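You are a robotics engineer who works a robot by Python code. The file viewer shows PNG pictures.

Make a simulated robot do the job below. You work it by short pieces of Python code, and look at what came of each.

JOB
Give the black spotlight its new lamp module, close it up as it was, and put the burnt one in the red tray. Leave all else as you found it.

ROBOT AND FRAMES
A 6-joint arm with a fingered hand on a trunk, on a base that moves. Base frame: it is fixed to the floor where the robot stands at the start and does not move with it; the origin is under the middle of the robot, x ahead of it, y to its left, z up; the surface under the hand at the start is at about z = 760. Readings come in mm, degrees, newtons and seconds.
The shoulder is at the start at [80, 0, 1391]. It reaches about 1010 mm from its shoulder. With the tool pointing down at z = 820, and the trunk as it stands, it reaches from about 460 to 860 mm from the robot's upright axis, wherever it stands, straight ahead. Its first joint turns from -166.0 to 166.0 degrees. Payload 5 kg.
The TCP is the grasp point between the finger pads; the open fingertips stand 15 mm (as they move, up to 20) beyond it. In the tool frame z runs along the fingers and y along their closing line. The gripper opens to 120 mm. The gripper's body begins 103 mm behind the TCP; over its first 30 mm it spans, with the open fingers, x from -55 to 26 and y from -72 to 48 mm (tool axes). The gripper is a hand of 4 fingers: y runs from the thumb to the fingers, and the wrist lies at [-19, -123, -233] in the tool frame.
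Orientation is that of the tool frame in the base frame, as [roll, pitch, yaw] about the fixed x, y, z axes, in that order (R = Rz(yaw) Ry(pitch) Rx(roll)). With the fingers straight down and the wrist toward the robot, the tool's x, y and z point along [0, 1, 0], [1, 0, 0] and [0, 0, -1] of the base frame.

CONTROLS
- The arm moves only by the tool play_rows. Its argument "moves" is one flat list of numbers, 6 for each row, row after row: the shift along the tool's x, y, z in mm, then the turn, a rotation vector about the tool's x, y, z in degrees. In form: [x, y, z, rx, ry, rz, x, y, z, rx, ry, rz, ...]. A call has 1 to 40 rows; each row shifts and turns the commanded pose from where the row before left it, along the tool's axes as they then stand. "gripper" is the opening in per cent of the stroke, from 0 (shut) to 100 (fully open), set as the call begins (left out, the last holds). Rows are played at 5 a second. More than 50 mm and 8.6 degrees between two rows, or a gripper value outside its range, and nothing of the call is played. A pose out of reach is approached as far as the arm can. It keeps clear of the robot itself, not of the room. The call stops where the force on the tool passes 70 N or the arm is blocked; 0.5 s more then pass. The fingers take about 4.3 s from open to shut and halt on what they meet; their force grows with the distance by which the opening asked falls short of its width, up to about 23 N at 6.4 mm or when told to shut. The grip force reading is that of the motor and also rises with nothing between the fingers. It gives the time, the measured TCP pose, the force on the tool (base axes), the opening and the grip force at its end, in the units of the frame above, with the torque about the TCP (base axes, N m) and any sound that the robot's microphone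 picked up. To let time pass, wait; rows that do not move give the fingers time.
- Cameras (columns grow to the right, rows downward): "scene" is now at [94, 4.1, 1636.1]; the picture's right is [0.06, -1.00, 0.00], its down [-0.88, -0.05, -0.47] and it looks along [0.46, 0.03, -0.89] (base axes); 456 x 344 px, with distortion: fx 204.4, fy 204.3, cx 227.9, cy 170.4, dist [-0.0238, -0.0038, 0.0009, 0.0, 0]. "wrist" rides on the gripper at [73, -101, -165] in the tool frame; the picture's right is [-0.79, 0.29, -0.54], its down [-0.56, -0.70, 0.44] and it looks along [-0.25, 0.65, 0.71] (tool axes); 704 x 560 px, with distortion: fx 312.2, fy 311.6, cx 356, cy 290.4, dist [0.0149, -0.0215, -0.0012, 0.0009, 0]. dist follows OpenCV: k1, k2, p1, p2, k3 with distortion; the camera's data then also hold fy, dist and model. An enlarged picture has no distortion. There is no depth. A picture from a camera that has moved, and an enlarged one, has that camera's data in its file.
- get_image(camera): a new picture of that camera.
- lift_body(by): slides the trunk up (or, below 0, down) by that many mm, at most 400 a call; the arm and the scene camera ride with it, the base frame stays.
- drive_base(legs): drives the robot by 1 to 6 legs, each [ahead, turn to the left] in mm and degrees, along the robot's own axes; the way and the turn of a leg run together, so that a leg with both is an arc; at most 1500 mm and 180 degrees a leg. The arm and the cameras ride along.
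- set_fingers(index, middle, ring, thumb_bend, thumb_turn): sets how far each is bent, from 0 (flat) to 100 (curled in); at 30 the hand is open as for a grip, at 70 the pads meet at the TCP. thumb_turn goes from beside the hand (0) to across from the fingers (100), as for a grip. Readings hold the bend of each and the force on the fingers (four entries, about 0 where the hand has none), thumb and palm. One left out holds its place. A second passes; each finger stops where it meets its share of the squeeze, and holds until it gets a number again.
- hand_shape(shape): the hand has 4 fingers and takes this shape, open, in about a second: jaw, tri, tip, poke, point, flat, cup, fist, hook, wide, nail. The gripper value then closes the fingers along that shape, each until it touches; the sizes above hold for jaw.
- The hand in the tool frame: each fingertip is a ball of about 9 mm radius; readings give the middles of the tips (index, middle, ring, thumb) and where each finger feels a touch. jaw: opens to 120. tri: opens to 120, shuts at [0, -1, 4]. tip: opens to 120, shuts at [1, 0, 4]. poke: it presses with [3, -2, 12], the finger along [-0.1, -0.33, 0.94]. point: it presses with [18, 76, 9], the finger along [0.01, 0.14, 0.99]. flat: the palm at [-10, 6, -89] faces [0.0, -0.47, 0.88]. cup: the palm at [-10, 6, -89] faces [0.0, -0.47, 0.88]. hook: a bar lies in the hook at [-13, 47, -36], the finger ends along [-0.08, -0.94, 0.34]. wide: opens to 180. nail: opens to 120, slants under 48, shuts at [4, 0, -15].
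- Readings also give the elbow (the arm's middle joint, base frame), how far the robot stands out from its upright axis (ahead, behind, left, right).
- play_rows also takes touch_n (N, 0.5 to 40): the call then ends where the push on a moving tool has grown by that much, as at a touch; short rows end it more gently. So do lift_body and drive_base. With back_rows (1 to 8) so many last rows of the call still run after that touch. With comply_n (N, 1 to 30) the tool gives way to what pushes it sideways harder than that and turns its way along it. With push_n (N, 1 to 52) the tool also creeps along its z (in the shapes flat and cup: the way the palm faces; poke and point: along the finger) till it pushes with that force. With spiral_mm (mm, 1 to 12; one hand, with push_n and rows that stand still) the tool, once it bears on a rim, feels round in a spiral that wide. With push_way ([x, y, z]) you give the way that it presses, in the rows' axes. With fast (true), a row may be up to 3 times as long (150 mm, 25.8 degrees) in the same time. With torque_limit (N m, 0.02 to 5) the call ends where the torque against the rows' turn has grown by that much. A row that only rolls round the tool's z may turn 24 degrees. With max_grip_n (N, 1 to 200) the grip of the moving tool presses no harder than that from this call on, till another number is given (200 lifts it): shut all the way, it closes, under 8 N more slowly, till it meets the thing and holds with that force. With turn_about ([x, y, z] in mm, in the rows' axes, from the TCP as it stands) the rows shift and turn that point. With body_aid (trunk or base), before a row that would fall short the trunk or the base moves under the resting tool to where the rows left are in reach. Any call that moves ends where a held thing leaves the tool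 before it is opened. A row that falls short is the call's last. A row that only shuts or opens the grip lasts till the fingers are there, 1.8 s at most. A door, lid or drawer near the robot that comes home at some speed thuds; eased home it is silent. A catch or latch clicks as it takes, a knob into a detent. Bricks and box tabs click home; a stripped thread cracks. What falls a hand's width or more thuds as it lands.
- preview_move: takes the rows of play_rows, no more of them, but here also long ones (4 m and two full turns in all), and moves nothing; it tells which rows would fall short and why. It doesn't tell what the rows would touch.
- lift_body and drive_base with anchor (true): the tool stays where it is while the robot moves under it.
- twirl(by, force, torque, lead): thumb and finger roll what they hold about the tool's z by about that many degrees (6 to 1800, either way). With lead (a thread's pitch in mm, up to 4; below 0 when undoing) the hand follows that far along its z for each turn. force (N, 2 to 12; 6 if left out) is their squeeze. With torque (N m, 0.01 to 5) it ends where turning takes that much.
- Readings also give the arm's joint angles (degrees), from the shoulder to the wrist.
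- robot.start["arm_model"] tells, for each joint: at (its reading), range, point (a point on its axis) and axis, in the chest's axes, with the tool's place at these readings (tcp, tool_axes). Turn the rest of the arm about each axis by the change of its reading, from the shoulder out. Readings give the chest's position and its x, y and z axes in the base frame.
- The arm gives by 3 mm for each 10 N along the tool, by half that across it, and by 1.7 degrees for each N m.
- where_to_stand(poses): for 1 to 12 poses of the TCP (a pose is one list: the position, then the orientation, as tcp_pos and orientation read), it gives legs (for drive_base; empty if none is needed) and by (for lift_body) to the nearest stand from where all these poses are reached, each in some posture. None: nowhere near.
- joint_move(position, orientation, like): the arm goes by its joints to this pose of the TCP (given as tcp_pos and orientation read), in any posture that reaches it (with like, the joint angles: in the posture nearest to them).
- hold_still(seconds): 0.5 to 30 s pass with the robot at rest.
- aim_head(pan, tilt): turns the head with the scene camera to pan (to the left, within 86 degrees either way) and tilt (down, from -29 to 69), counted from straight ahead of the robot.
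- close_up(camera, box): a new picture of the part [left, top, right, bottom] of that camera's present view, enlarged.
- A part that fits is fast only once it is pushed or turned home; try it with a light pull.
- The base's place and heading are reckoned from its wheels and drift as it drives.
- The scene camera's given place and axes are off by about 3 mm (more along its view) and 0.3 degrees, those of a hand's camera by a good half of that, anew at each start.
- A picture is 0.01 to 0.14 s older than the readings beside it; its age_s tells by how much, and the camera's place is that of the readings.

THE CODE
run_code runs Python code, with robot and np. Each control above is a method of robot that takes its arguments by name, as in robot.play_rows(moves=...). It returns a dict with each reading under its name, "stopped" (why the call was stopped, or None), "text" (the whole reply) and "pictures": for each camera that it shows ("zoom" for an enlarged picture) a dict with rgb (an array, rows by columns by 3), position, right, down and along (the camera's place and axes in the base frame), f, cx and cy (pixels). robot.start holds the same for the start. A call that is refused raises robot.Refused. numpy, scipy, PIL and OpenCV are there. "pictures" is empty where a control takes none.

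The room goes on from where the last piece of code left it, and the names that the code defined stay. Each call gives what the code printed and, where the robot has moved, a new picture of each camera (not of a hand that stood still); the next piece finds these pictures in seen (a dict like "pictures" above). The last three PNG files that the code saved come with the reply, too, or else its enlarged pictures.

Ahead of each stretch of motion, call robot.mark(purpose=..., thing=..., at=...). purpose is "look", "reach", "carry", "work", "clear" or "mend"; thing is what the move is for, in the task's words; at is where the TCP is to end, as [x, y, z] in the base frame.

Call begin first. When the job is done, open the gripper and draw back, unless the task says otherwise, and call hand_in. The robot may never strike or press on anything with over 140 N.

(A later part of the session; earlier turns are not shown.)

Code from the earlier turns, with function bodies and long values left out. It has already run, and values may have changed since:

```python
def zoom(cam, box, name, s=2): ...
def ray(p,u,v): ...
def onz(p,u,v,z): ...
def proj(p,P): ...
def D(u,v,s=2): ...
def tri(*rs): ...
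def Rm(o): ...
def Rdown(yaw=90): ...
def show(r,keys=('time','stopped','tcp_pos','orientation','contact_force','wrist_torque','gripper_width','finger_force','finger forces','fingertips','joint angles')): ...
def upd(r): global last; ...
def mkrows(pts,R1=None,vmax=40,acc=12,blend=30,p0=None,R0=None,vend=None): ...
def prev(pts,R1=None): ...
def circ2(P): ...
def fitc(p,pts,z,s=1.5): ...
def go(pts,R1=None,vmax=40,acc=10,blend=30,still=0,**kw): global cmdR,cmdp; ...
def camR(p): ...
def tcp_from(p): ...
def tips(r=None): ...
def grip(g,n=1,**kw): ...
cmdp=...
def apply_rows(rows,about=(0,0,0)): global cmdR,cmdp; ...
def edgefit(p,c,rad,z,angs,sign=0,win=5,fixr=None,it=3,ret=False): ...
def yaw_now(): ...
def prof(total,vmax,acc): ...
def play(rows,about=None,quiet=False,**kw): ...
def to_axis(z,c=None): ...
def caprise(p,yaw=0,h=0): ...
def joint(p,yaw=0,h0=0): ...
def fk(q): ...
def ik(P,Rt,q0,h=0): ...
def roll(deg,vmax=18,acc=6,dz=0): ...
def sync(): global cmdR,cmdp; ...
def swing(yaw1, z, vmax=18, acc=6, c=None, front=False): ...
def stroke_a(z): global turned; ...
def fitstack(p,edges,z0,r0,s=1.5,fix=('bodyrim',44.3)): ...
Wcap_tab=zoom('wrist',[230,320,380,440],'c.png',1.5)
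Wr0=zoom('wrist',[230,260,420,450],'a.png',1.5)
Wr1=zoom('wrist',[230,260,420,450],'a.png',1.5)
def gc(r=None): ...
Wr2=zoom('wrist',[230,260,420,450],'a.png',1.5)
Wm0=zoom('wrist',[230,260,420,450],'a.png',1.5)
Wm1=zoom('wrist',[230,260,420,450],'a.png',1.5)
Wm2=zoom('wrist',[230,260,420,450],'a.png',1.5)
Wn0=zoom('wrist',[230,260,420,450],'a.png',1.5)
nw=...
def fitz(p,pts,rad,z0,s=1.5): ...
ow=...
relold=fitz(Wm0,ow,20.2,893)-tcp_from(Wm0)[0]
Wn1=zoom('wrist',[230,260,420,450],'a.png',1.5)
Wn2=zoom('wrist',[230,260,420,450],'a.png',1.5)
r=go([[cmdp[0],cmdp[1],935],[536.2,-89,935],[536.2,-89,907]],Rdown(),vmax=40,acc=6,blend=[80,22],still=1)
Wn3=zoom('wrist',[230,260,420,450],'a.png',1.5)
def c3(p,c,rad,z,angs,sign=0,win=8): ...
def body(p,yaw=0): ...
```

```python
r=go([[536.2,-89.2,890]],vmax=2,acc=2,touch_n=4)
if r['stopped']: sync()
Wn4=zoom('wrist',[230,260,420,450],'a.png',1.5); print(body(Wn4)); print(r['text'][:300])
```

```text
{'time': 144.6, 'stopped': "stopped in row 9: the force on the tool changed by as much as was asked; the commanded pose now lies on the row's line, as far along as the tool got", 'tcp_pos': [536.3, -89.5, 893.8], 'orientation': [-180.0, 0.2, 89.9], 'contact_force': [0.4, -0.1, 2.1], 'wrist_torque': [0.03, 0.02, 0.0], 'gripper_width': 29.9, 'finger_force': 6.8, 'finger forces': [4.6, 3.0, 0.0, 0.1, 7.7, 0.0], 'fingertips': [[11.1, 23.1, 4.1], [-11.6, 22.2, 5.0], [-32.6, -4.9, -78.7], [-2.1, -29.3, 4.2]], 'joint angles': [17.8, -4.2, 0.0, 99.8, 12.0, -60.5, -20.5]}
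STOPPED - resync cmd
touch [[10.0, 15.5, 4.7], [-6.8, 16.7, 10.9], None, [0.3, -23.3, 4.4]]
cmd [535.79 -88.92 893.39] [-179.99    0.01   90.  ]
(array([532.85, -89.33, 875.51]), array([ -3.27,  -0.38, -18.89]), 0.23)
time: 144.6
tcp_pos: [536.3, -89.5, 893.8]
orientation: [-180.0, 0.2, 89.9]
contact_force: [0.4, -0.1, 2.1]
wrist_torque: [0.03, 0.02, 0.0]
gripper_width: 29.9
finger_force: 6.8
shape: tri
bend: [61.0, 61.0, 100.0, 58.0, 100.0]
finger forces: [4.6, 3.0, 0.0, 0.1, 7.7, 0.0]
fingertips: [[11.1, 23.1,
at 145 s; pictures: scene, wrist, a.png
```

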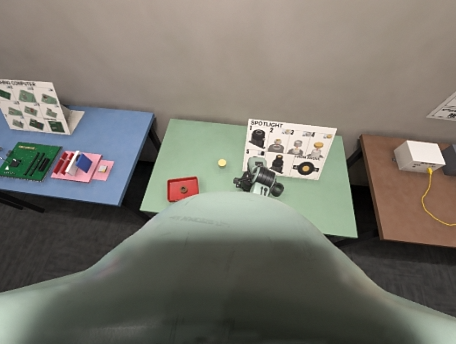

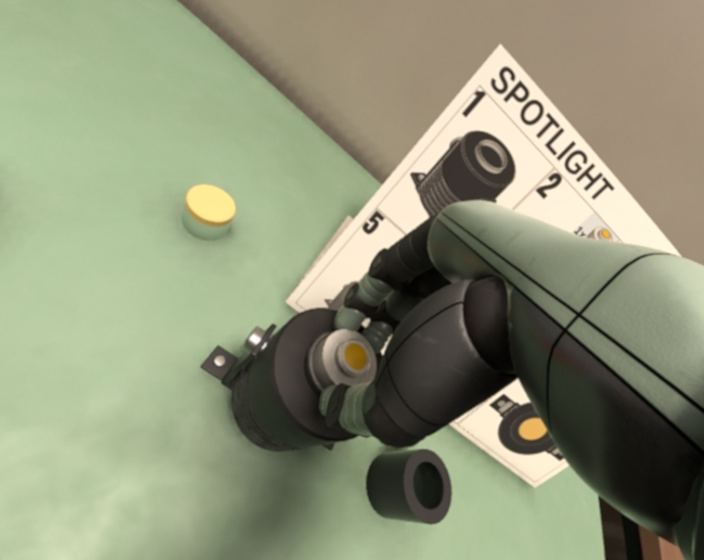

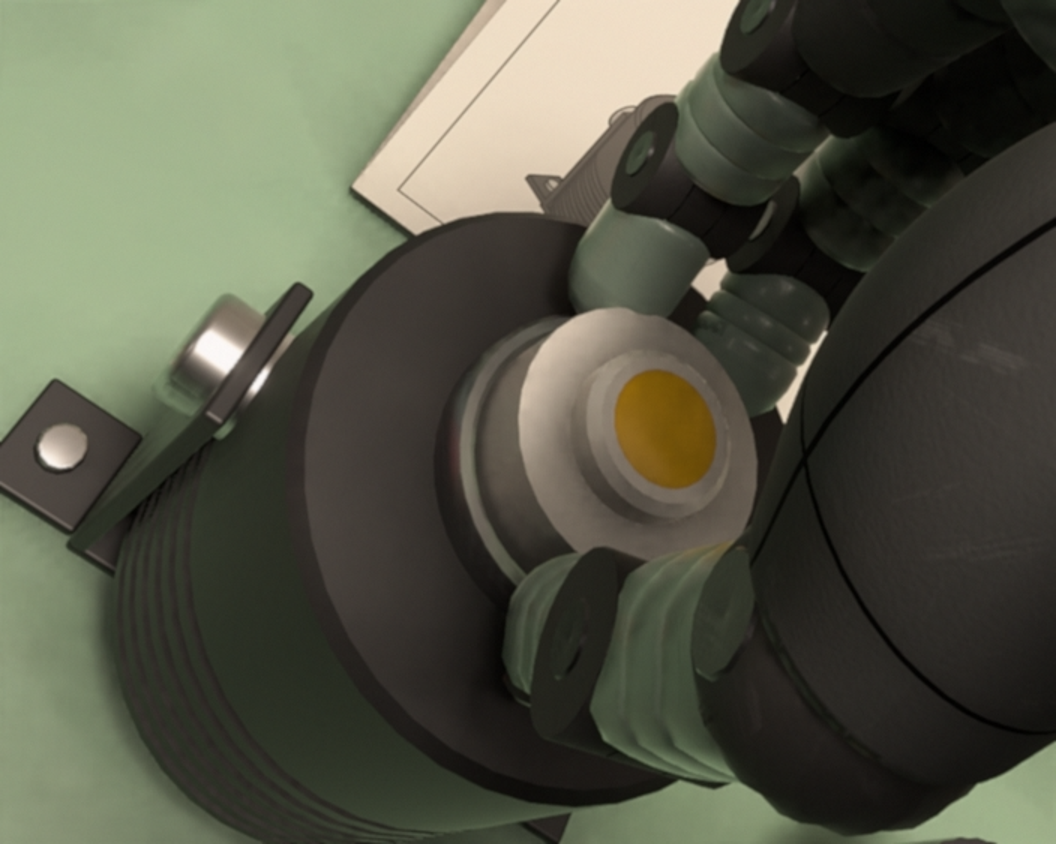

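```python
robot.mark(purpose='clear',thing='new lamp module',at=[536,-89,925])
r=play([0]*6,gripper=54)
Wn5=zoom('wrist',[230,260,420,450],'b.png',1.5); print(body(Wn5))
robot.mark(purpose='reach',thing='metal ring with the lens',at=[659.5,65.5,777.5])
r=go([[535.8,-88.9,930],[659.5,65.5,920],[659.5,65.5,822]],Rdown(),vmax=38,acc=8,blend=[18,55])
Wr5=zoom('wrist',[230,260,420,450],'a.png',1.5)
uv=proj(seen['scene'],[534,-86,880])[0]
S4=zoom('scene',[int(uv[0]-20),int(uv[1]-15),int(uv[0]+20),int(uv[1]+15)],'c.png')
print((proj(Wr5,[657,66,796.5])+.5)*1.5)
```

```text
{'stopped': None, 'time': 146.2, 'tcp_pos': [536.5, -89.2, 893.3], 'orientation': [-180.0, 0.2, 89.9], 'contact_force': [-0.4, -0.2, -0.7], 'mean force': [-0.01, -0.19, 0.78], 'wrist_torque': [0.01, 0.01, 0.04], 'gripper_width': 64.5, 'finger_force': 0.1, 'finger forces': [0.0, 0.0, 0.0, 0.0, 0.0, 0.0], 'fingertips': [[11.9, 40.7, 5.8], [-11.9, 41.2, 4.9], [-33.2, -8.0, -65.6], [-0.2, -43.4, 3.2]], 'joint angles': [17.9, -4.2, 0.0, 99.7, 12.0, -60.4, -20.5], "joints allow a turn about the tool's z of": [140.0, -150.0]}
(array([533.43, -89.43, 874.04]), array([ -3.27,  -0.61, -18.57]), 0.24)
{'time': 149.0, 'stopped': None, 'tcp_pos': [661.3, 64.9, 820.1], 'orientation': [-180.0, 0.2, 89.9], 'contact_force': [-0.7, 0.2, -0.2], 'wrist_torque': [-0.02, 0.01, 0.0], 'gripper_width': 64.9, 'finger_force': 0.1, 'finger forces': [0.1, 0.1, 0.0, 0.1, 0.1, 0.1], 'fingertips': [[11.9, 40.7, 5.8], [-11.9, 41.2, 4.9], [-33.2, -8.0, -65.6], [-0.2, -43.4, 3.2]], 'joint angles': [-5.8, 13.7, 0.0, 65.7, -5.3, -42.7, 8.5]}
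[[546.14 498.05]]
at 149 s; pictures: scene, wrist, b.png, a.png, c.png
```

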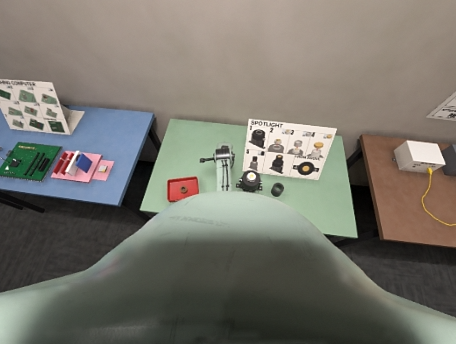

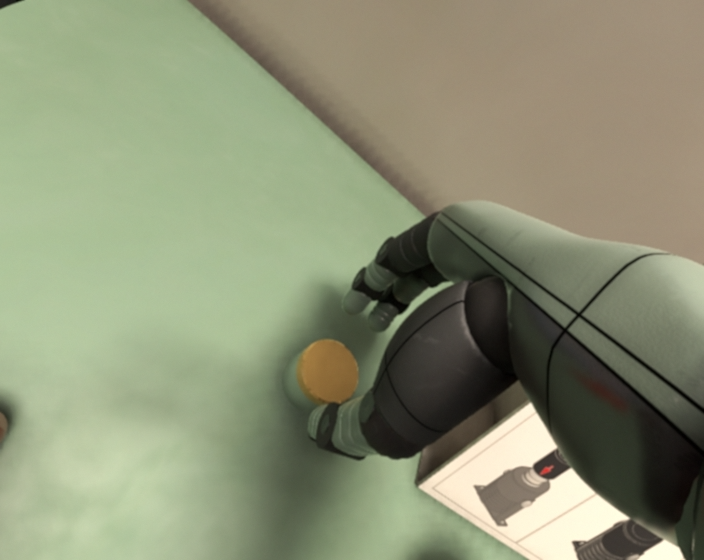

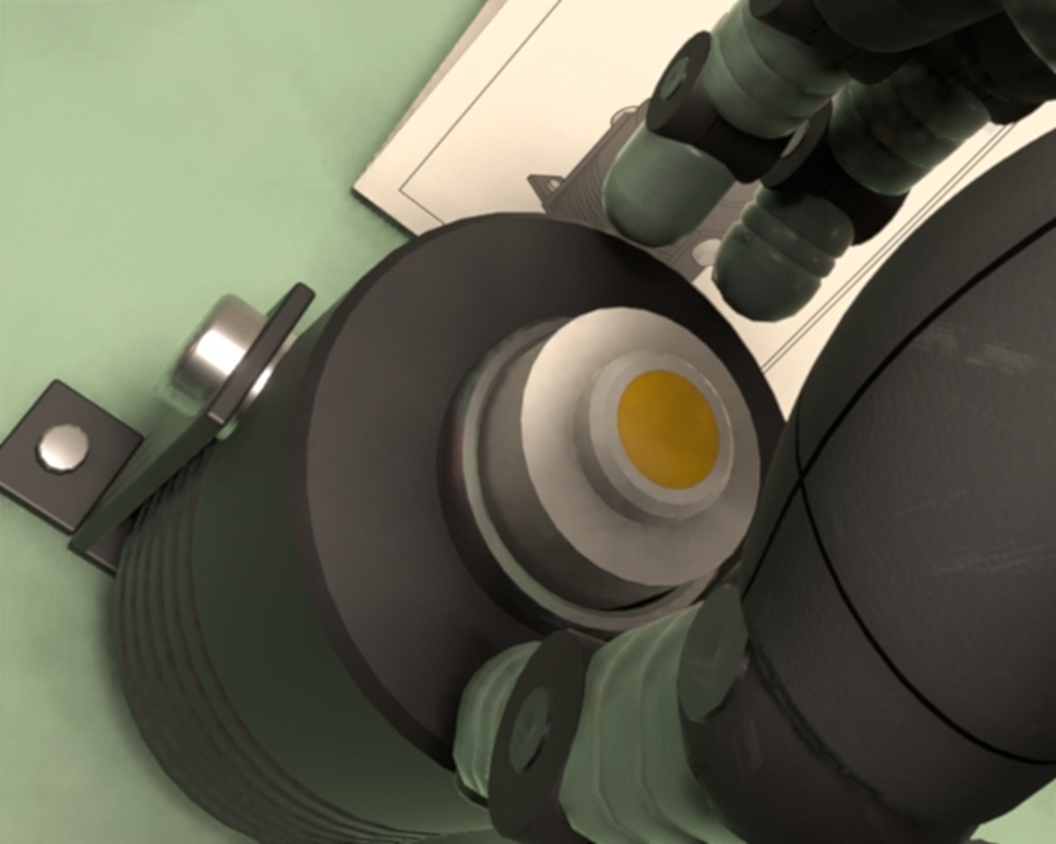

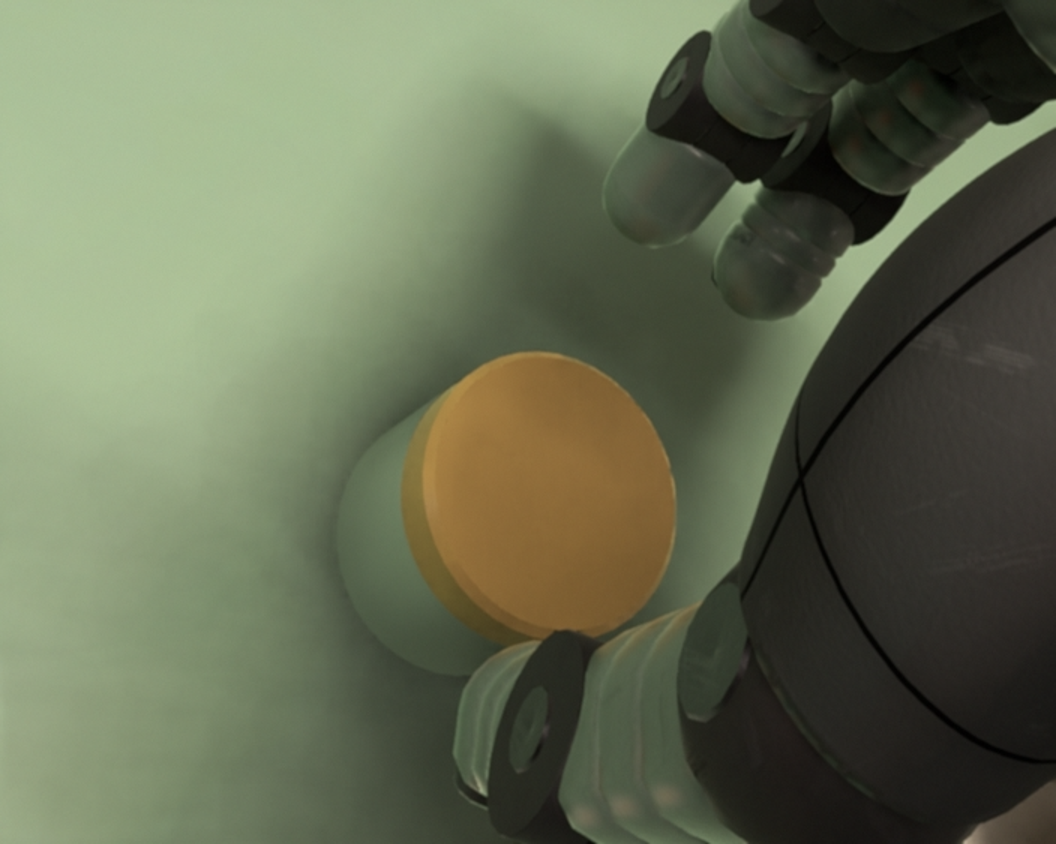

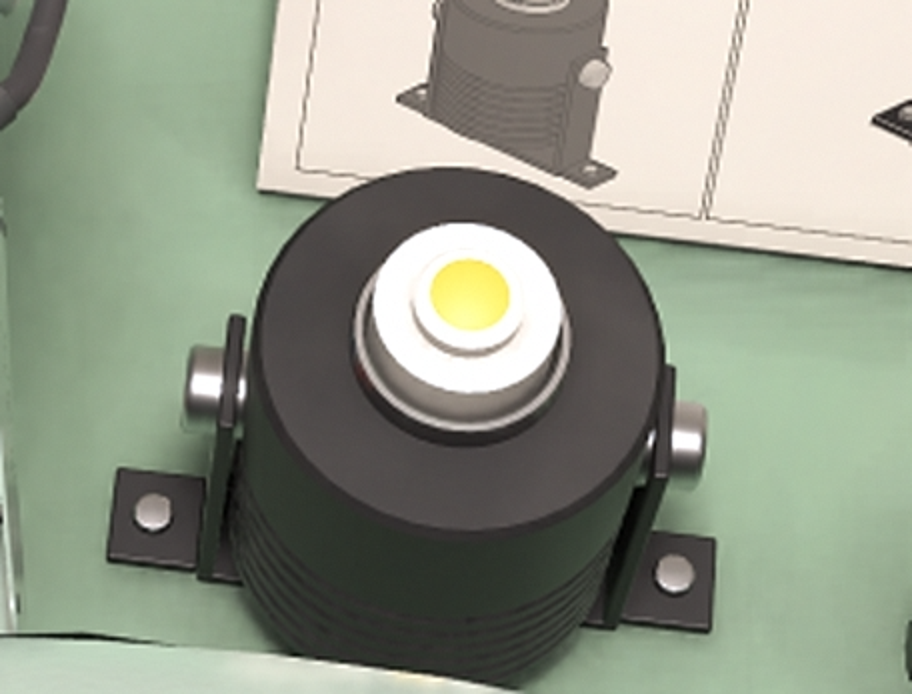

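```python
r=go([[659.5,66,777.7]],vmax=14,acc=3.5,still=1)
Wr6=zoom('wrist',[230,260,420,450],'b.png',1.5)
r=play([0]*6,gripper=0,max_grip_n=8)
if r['finger forces'][4]<6: r=play([0]*12)
Wr7=zoom('wrist',[230,260,420,450],'a.png',1.5); print(gc())
```

```text
{'time': 150.6, 'stopped': None, 'tcp_pos': [659.7, 67.8, 778.1], 'orientation': [-180.0, 0.2, 89.9], 'contact_force': [0.6, 0.4, -0.1], 'wrist_torque': [0.0, -0.01, -0.02], 'gripper_width': 64.9, 'finger_force': 0.0, 'finger forces': [0.0, 0.1, 0.0, 0.2, 0.0, 0.1], 'fingertips': [[11.9, 40.7, 5.8], [-11.9, 41.2, 4.9], [-33.2, -8.0, -65.6], [-0.2, -43.4, 3.2]], 'joint angles': [-6.0, 16.4, 0.0, 54.0, -6.7, -33.8, 10.3]}
{'stopped': None, 'time': 152.5, 'tcp_pos': [659.6, 67.8, 778.2], 'orientation': [-180.0, 0.2, 89.9], 'contact_force': [-0.8, 0.2, 0.8], 'mean force': [0.02, 0.02, -0.19], 'wrist_torque': [-0.02, -0.02, -0.01], 'gripper_width': 36.0, 'finger_force': 8.1, 'finger forces': [4.0, 4.5, 0.0, 0.0, 8.0, 0.0], 'fingertips': [[10.9, 26.2, 4.5], [-10.8, 24.8, 4.9], [-33.6, -8.1, -71.9], [-0.4, -31.5, 2.4]], 'touch': [[8.7, 18.8, 5.2], [-9.1, 19.2, 4.7], None, [0.7, -24.7, 2.5]], 'joint angles': [-6.0, 16.4, 0.0, 54.0, -6.7, -33.9, 10.3], "joints allow a turn about the tool's z of": [60.0, -50.0]}
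(array([ 1.82, -1.98, 29.6 ]), array([657.62,  69.62, 778.19]))
at 153 s; pictures: scene, wrist, b.png, a.png
```

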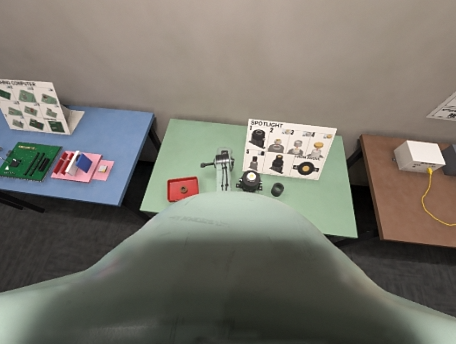

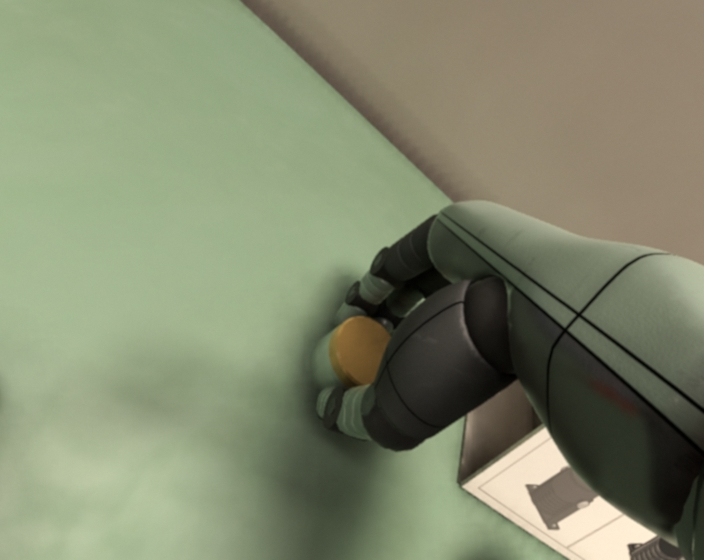

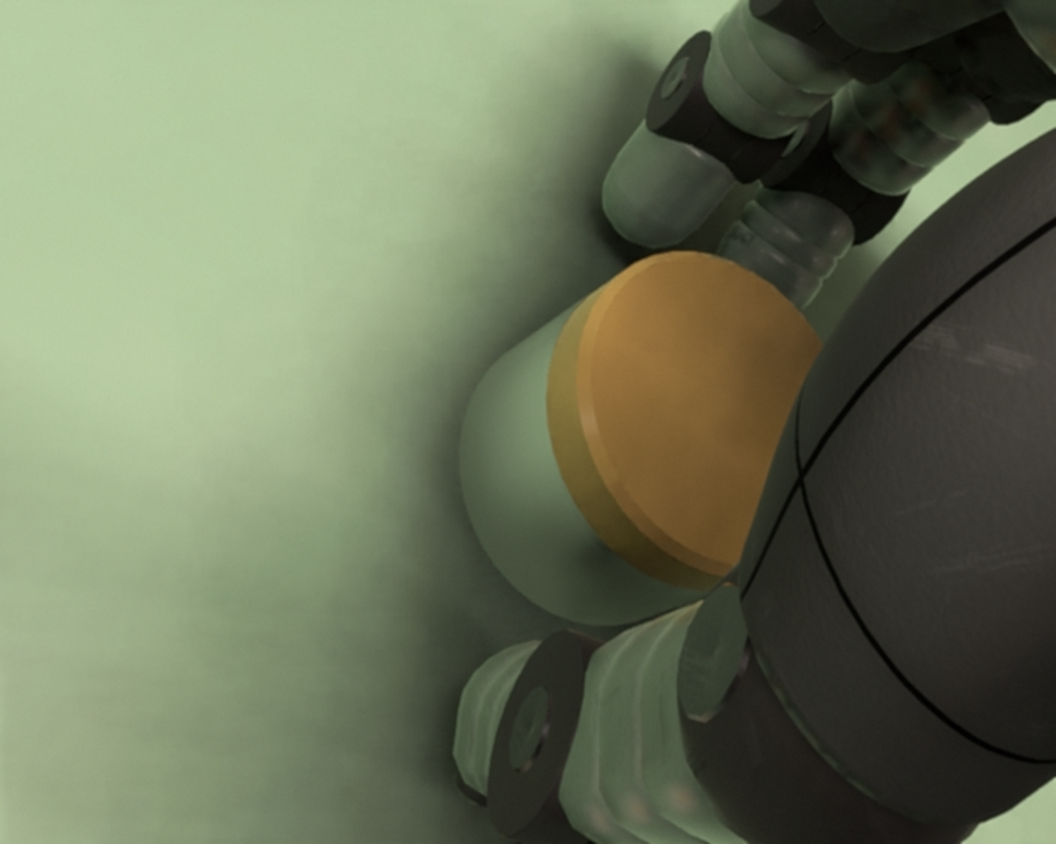

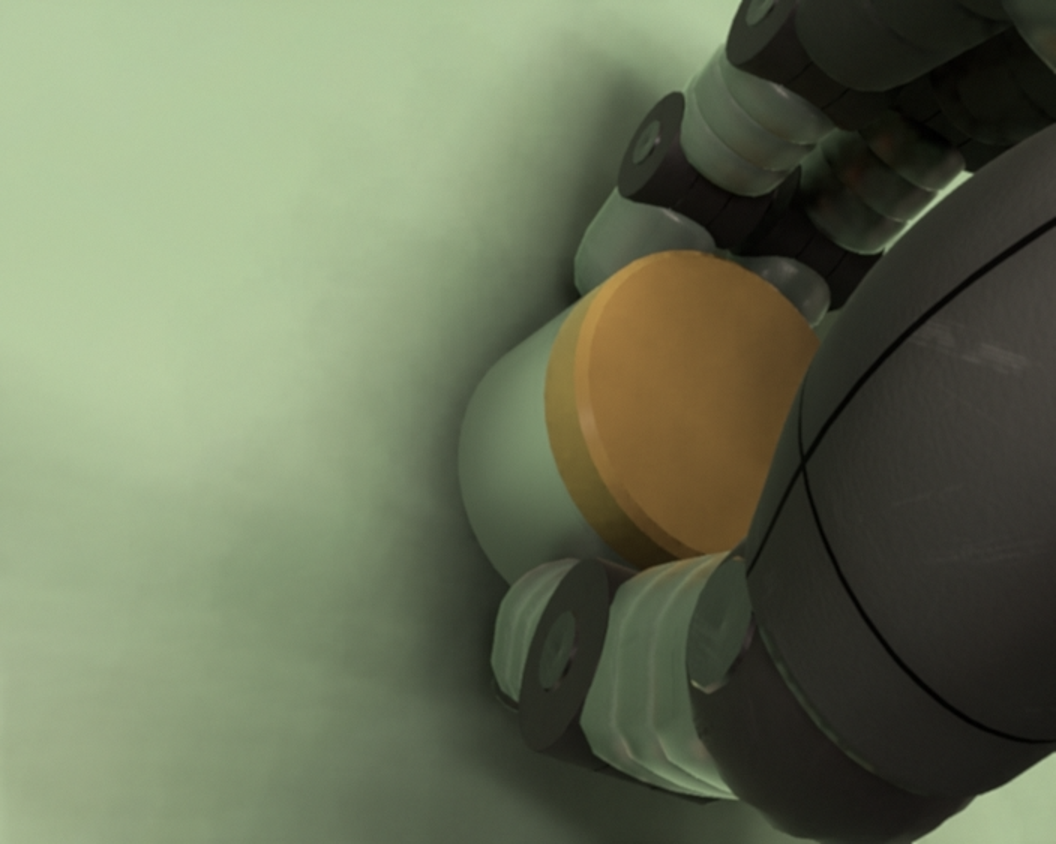

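```python
robot.mark(purpose='carry',thing='metal ring with the lens',at=[536.3,-88.5,910.5])
r=go([[cmdp[0],cmdp[1],950],[536.3,-88.3,950],[536.3,-88.3,924]],Rdown(),vmax=36,acc=6,blend=[85,22],still=1)
Wr8=zoom('wrist',[230,260,420,450],'a.png',1.5)
def lensfit(p):
    t=tcp_from(p)[0]
    f,sd=edgefit(p,t[:2]+[-3,-0.5],22.9,t[2]+9.0,np.r_[70:200:2],win=7,fixr=22.9,it=4)
    g,sd2=edgefit(p,t[:2]+[-3,-0.5],22.5,t[2]-18.0,np.r_[75:175:2],win=7,fixr=22.5,it=4)
    return f[:2]-t[:2],sd,g[:2]-t[:2],sd2
for p in (Wr0,Wr1,Wr2,Wr8): print(body(p)[1:],lensfit(p))
```

```text
{'time': 155.9, 'stopped': None, 'tcp_pos': [537.4, -88.6, 923.9], 'orientation': [-180.0, 0.1, 89.9], 'contact_force': [0.8, -0.6, -0.1], 'wrist_torque': [0.02, -0.02, 0.03], 'gripper_width': 36.0, 'finger_force': 8.3, 'finger forces': [4.0, 4.5, 0.0, 0.1, 8.2, 0.0], 'fingertips': [[10.9, 24.9, 4.9], [-10.8, 24.8, 4.9], [-32.8, -4.2, -77.5], [-0.4, -31.5, 2.4]], 'joint angles': [17.8, -4.1, 0.0, 104.8, 11.5, -65.5, -19.3]}
touch [[9.2, 19.3, 5.4], [-9.5, 19.3, 5.3], None, [1.0, -23.9, 2.7]]
(array([ -4.2 ,  -2.23, -35.77]), 0.2) (array([-4.19, -2.31]), 0.17, array([-4.08, -2.06]), 0.25)
(array([ -3.34,  -1.19, -36.8 ]), 0.15) (array([-2.32, -0.82]), 0.26, array([-2.22, -0.76]), 0.27)
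(array([ -2.56,   0.41, -60.27]), 0.05) (array([-1.72, -0.53]), 0.29, array([-1.79, -0.64]), 0.06)
(array([ -3.14,  -1.03, -48.54]), 0.14) (array([-1.77, -1.62]), 0.3, array([-2.38,  1.22]), 0.66)
at 156 s; pictures: scene, wrist, a.png
```

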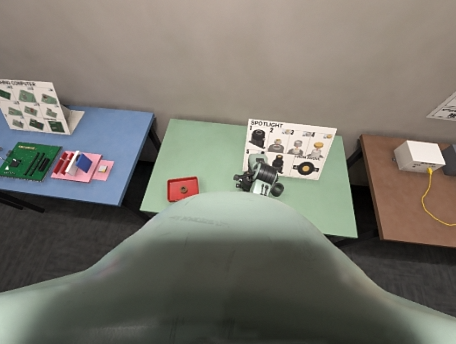

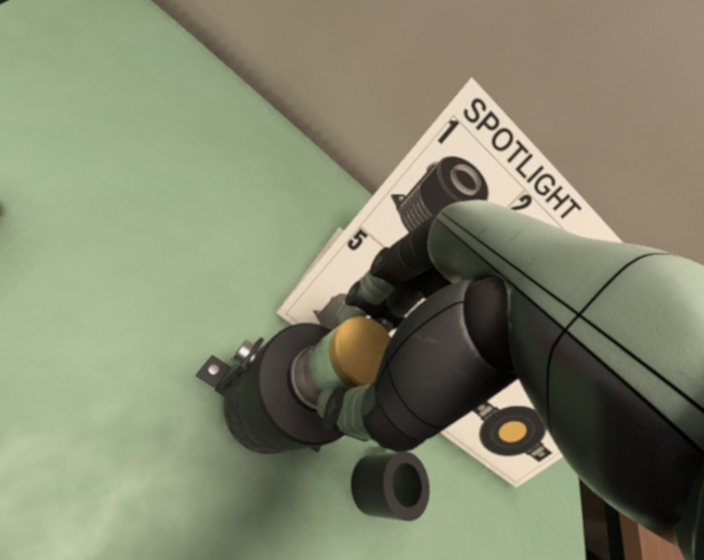

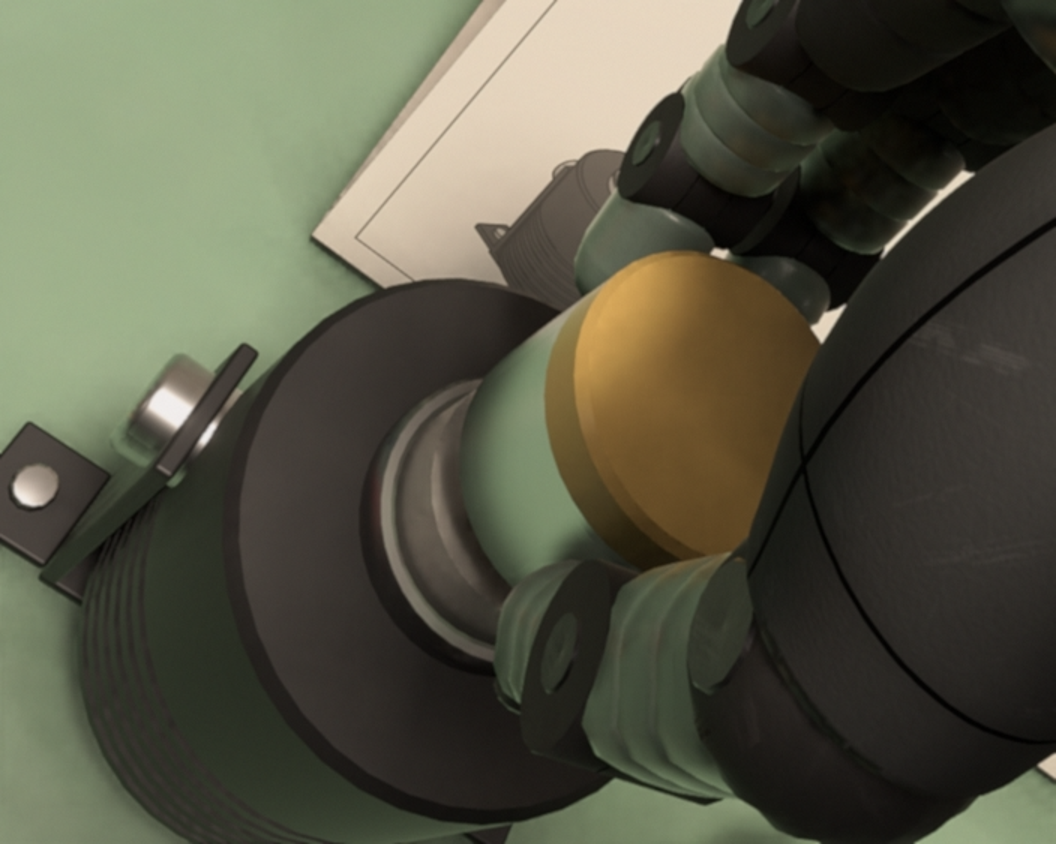

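```python
r=go([[535.4,-88.0,921],[535.4,-88.0,906]],vmax=2,acc=2,blend=1,touch_n=3.5)
if r['stopped']: sync()
Wr9=zoom('wrist',[230,260,420,450],'a.png',1.5); print(body(Wr9)[1:],lensfit(Wr9))
```

```text
{'time': 158.6, 'stopped': "stopped in row 10: the force on the tool changed by as much as was asked; the commanded pose now lies on the row's line, as far along as the tool got", 'tcp_pos': [536.3, -88.0, 909.6], 'orientation': [-180.0, 0.2, 89.8], 'contact_force': [0.0, 0.1, 1.2], 'wrist_torque': [-0.03, -0.05, 0.03], 'gripper_width': 36.6, 'finger_force': 8.4, 'finger forces': [4.0, 4.2, 0.1, 0.0, 7.9, 0.0], 'fingertips': [[12.4, 24.6, 3.0], [-12.0, 24.4, 4.8], [-32.8, -4.2, -77.5], [-1.2, -30.6, 3.0]], 'joint angles': [17.7, -4.3, 0.0, 102.7, 11.6, -63.2, -19.7]}
STOPPED - resync cmd
touch [[9.0, 18.4, 4.1], [-10.2, 17.3, 5.4], None, [-0.2, -24.0, 3.6]]
cmd [536.07 -88.19 908.73] [180.   0.  90.]
(array([ -2.74,  -1.36, -35.36]), 0.19) (array([-3.75,  0.88]), 0.51, array([-4.14,  1.19]), 0.44)
at 159 s; pictures: scene, wrist, a.png
```

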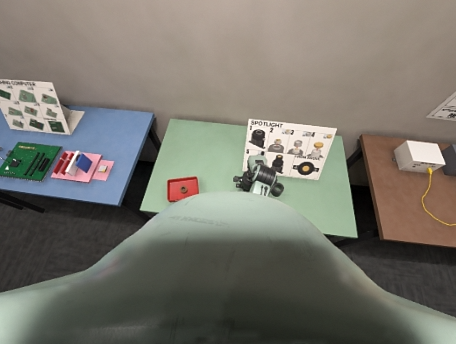

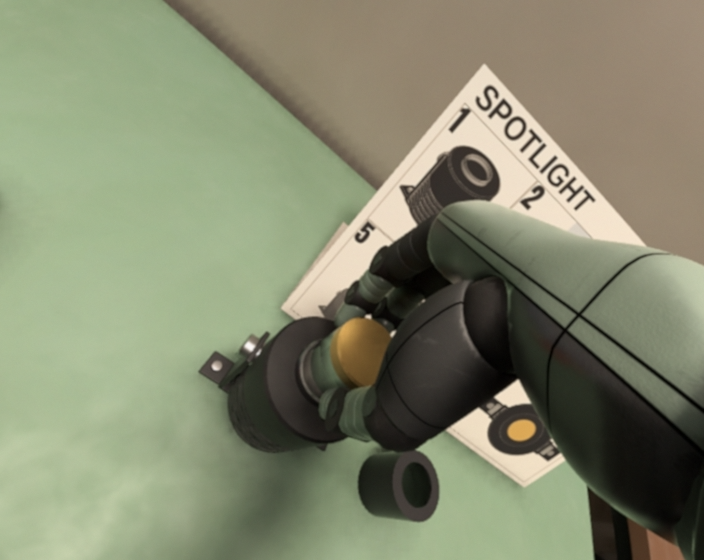

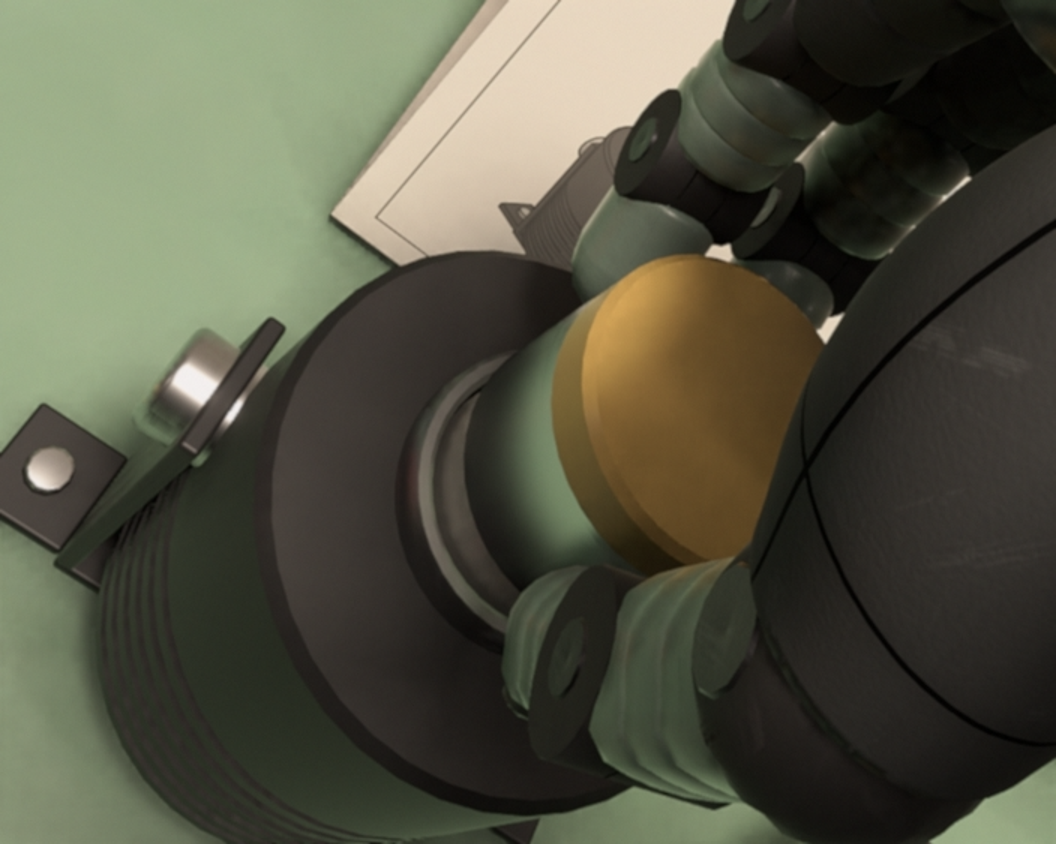

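```python
robot.mark(purpose='clear',thing='metal ring with the lens',at=[536,-170,915])
r=play([0]*6,gripper=62)
Wr10=zoom('wrist',[230,260,420,450],'a.png',1.5); print(body(Wr10)[1:],lensfit(Wr10))
robot.mark(purpose='reach',thing='black sleeve of the spotlight',at=[518,-235,799.5])
r=go([[536,-175,914],[518,-235,890],[518,-235,850]],Rdown(),vmax=32,acc=6,blend=[25,25],gripper=65)
Wn=robot.get_image(camera='wrist')['pictures']['wrist']
uv=proj(Wn,[534,-89,895])[0]; print(uv)
Wside2=zoom('wrist',[int(uv[0]-125),max(0,int(uv[1]-115)),int(uv[0]+125),max(0,int(uv[1]-115))+200],'b.png',1.5)
Wc4=zoom('wrist',[230,230,440,440],'c.png',1.5)
print(edgefit(Wc4,(514,-235),28.8,819,np.r_[-60:50:2],win=12),edgefit(Wcap_tab,(514,-235),28.8,819,np.r_[-60:50:2],win=14),tcp_from(Wc4))
```

```text
{'stopped': None, 'time': 160.2, 'tcp_pos': [536.6, -88.0, 909.3], 'orientation': [-180.0, 0.2, 89.9], 'contact_force': [0.0, 0.0, -0.2], 'mean force': [0.17, -0.2, 0.44], 'wrist_torque': [0.0, -0.01, -0.01], 'gripper_width': 73.7, 'finger_force': 0.0, 'finger forces': [0.0, 0.0, 0.1, 0.1, 0.0, 0.1], 'fingertips': [[10.9, 46.0, 5.3], [-11.4, 46.3, 5.6], [-33.2, -8.3, -65.3], [-0.2, -48.5, 3.3]], 'joint angles': [17.8, -4.3, 0.0, 102.6, 11.7, -63.2, -19.7], "joints allow a turn about the tool's z of": [130.0, -120.0]}
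(array([ -3.02,  -1.34, -35.06]), 0.18) (array([-3.51,  1.29]), 0.57, array([-0.61,  1.39]), 0.61)
{'time': 162.9, 'stopped': None, 'tcp_pos': [517.4, -236.5, 852.4], 'orientation': [179.9, 0.1, 89.8], 'contact_force': [-0.1, -0.8, -0.1], 'wrist_torque': [0.0, 0.01, 0.0], 'gripper_width': 77.6, 'finger_force': 0.0, 'finger forces': [0.0, 0.0, 0.1, 0.0, 0.1, 0.0], 'fingertips': [[11.0, 48.4, 4.5], [-10.5, 48.7, 5.3], [-33.2, -8.3, -65.3], [0.1, -48.7, 3.4]], 'joint angles': [39.0, 4.0, 0.0, 83.9, 25.7, -60.0, -46.4]}
[162.71 138.92]
(array([ 513.13, -233.47,   28.63]), 0.1) (array([ 512.39, -233.81,   28.52]), 0.1) (array([ 517.59, -235.35,  852.36]), array([-179.91,    0.07,   89.96]))
at 163 s; pictures: scene, wrist, a.png, b.png, c.png
```

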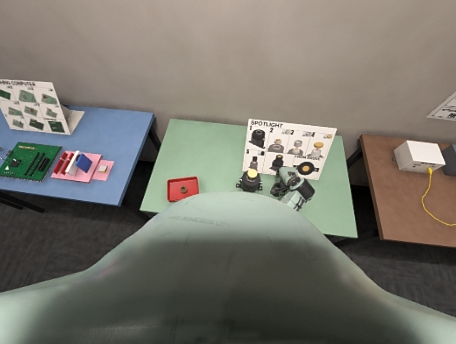

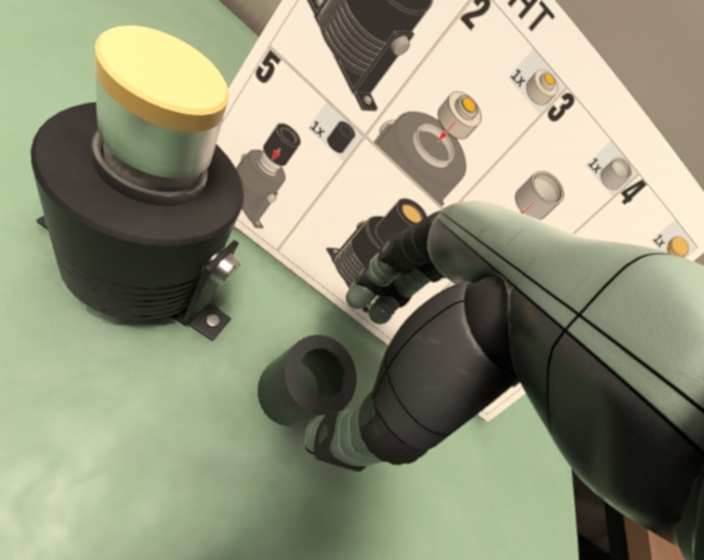

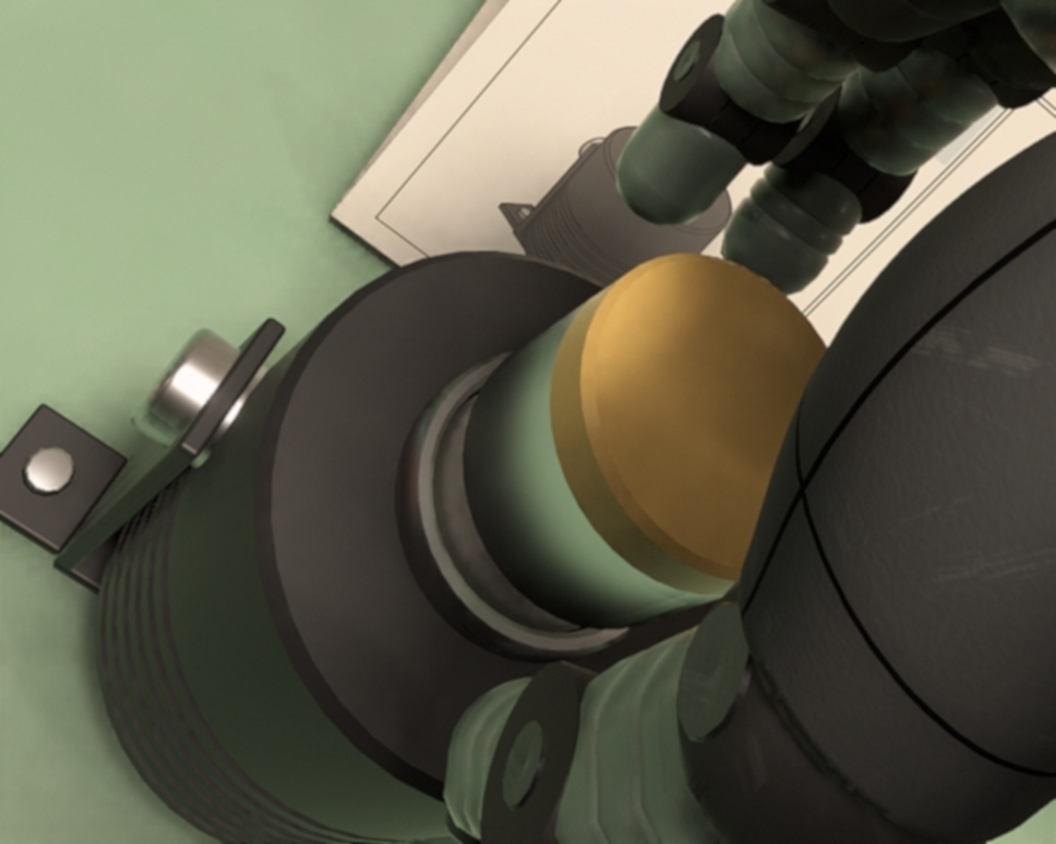

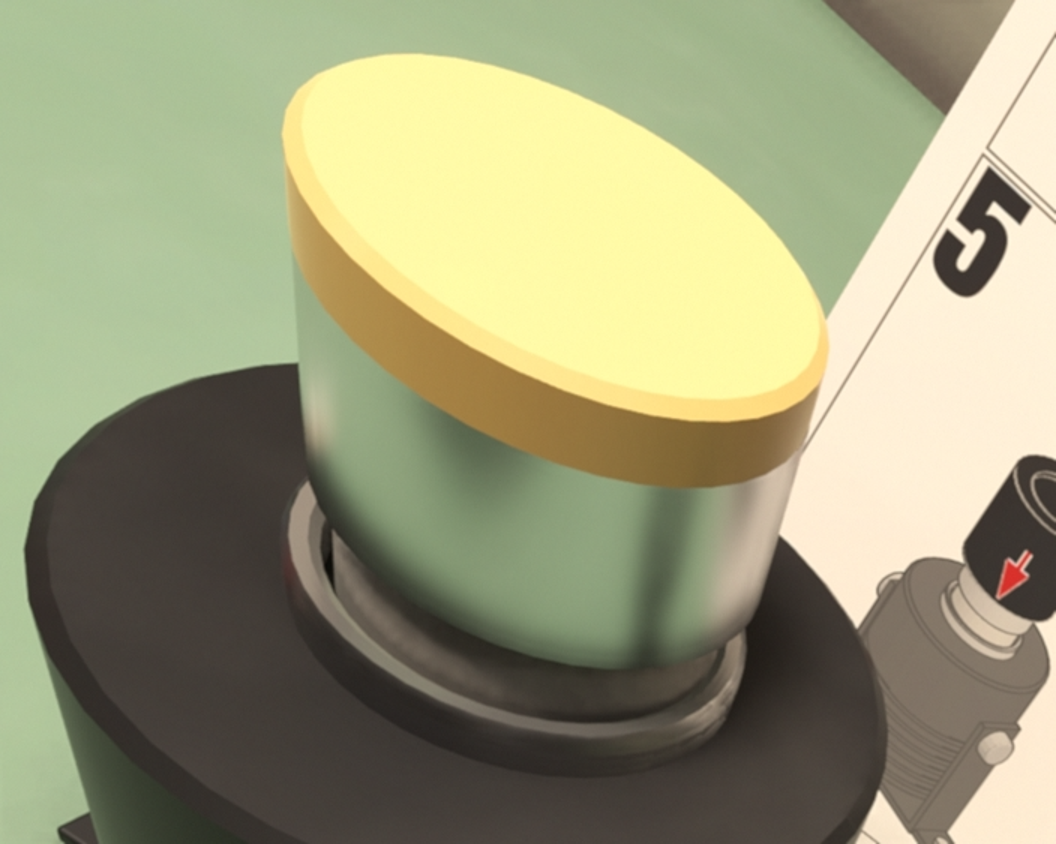

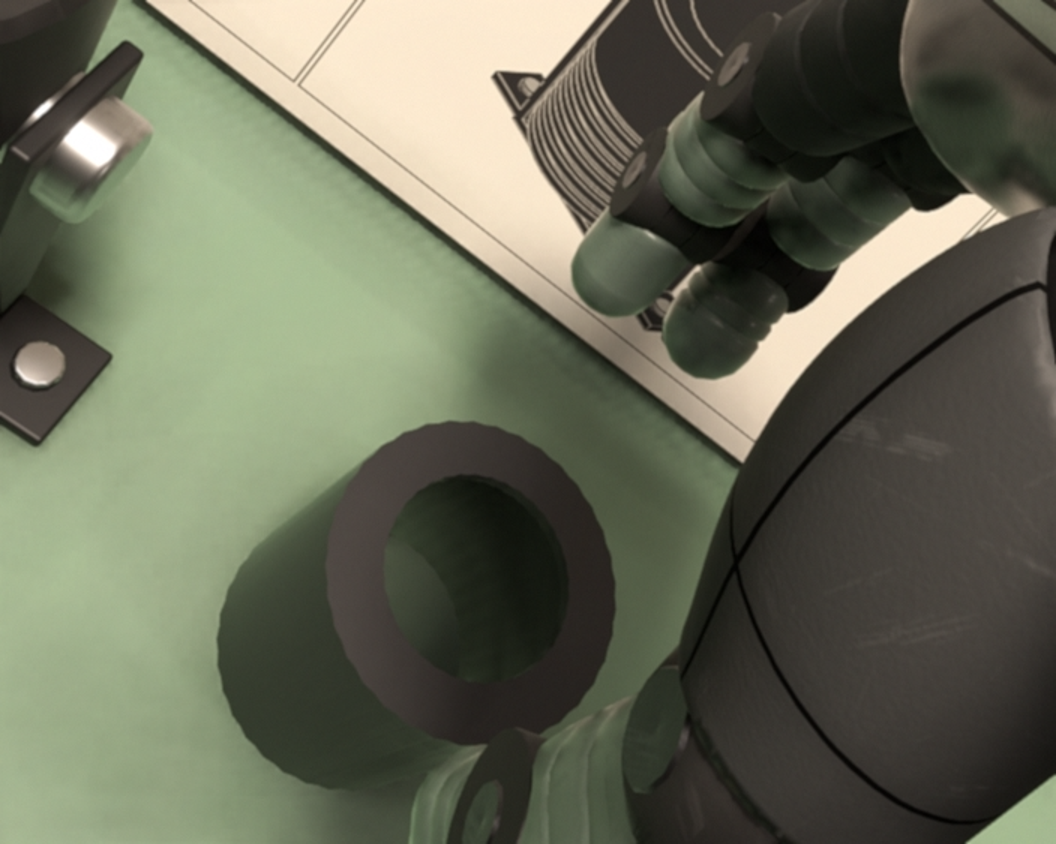

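```python
e2=dict(
 lenssh=[(287,160),(330,240),(420,325),(520,381),(620,413),(710,422),(780,411),(820,380)],
 lensbot=[(296,255),(335,317),(410,388),(500,440),(600,476),(690,488),(760,476),(800,447)],
 ringbot=[(312,480),(350,548),(420,607),(510,650),(620,669),(700,657),(745,625)],
 collarbot=[(295,610),(340,682),(420,737),(500,766),(590,777),(660,768),(720,730)],
 bodyrim=[(47,555),(65,475),(70,640),(140,735),(240,815),(830,815),(868,765),(878,705)])
fitstack(Wside2,e2,[925,918,890,872,872],[23,23,23,25,44])
r=go([[517,-234,799.5]],vmax=15,acc=4,still=1)
Wc5=zoom('wrist',[230,230,440,440],'b.png',1.5)
r=play([0]*6,gripper=0,max_grip_n=15)
if r['finger forces'][4]<12: r=play([0]*12)
Wc6=zoom('wrist',[230,230,440,440],'a.png',1.5); print(gc())
uv=proj(seen['scene'],[534,-86,890])[0]
S5=zoom('scene',[int(uv[0]-20),int(uv[1]-15),int(uv[0]+20),int(uv[1]+15)],'c.png')
```

```text
[535.35 -85.72] 0.5571260235496869
lenssh [925.95  22.98] (array([535.41, -86.02,  22.86]), 0.29)
lensbot [918.53  23.12] (array([535.66, -86.27,  23.1 ]), 0.07)
ringbot [891.33  22.75] (array([535.86, -86.27,  22.88]), 0.05)
collarbot [873.3   24.65] (array([535.22, -85.62,  24.61]), 0.11)
bodyrim [872.75  44.3 ] (array([534.88, -85.09,  44.16]), 0.61)
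{'time': 164.6, 'stopped': None, 'tcp_pos': [516.0, -235.1, 800.1], 'orientation': [-180.0, 0.2, 89.8], 'contact_force': [-0.1, 0.4, -0.5], 'wrist_torque': [-0.03, 0.01, 0.03], 'gripper_width': 77.6, 'finger_force': 0.2, 'finger forces': [0.1, 0.1, 0.1, 0.0, 0.0, 0.0], 'fingertips': [[11.0, 48.4, 4.5], [-10.5, 48.7, 5.3], [-33.2, -8.3, -65.3], [0.1, -48.7, 3.4]], 'joint angles': [39.0, 5.5, 0.0, 73.0, 28.6, -51.8, -51.5]}
{'stopped': None, 'time': 166.5, 'tcp_pos': [515.8, -234.9, 800.0], 'orientation': [179.9, 0.2, 89.8], 'contact_force': [-0.6, -0.1, 1.0], 'mean force': [-0.05, 0.33, 0.13], 'wrist_torque': [-0.01, 0.02, -0.01], 'gripper_width': 47.6, 'finger_force': 14.4, 'finger forces': [7.3, 7.0, 0.1, 0.1, 14.0, 0.0], 'fingertips': [[10.6, 31.3, 4.6], [-10.7, 31.3, 4.5], [-33.0, -8.2, -71.0], [-0.1, -36.7, 3.2]], 'touch': [[10.4, 24.5, 5.1], [-9.1, 24.8, 5.7], None, [0.6, -28.6, 2.7]], 'joint angles': [39.0, 5.5, 0.0, 73.0, 28.6, -51.7, -51.5], "joints allow a turn about the tool's z of": [150.0, -70.0]}
(array([-0.05, -1.87, 34.83]), array([ 513.93, -234.94,  800.  ]))
at 167 s; pictures: scene, wrist, b.png, a.png, c.png
```

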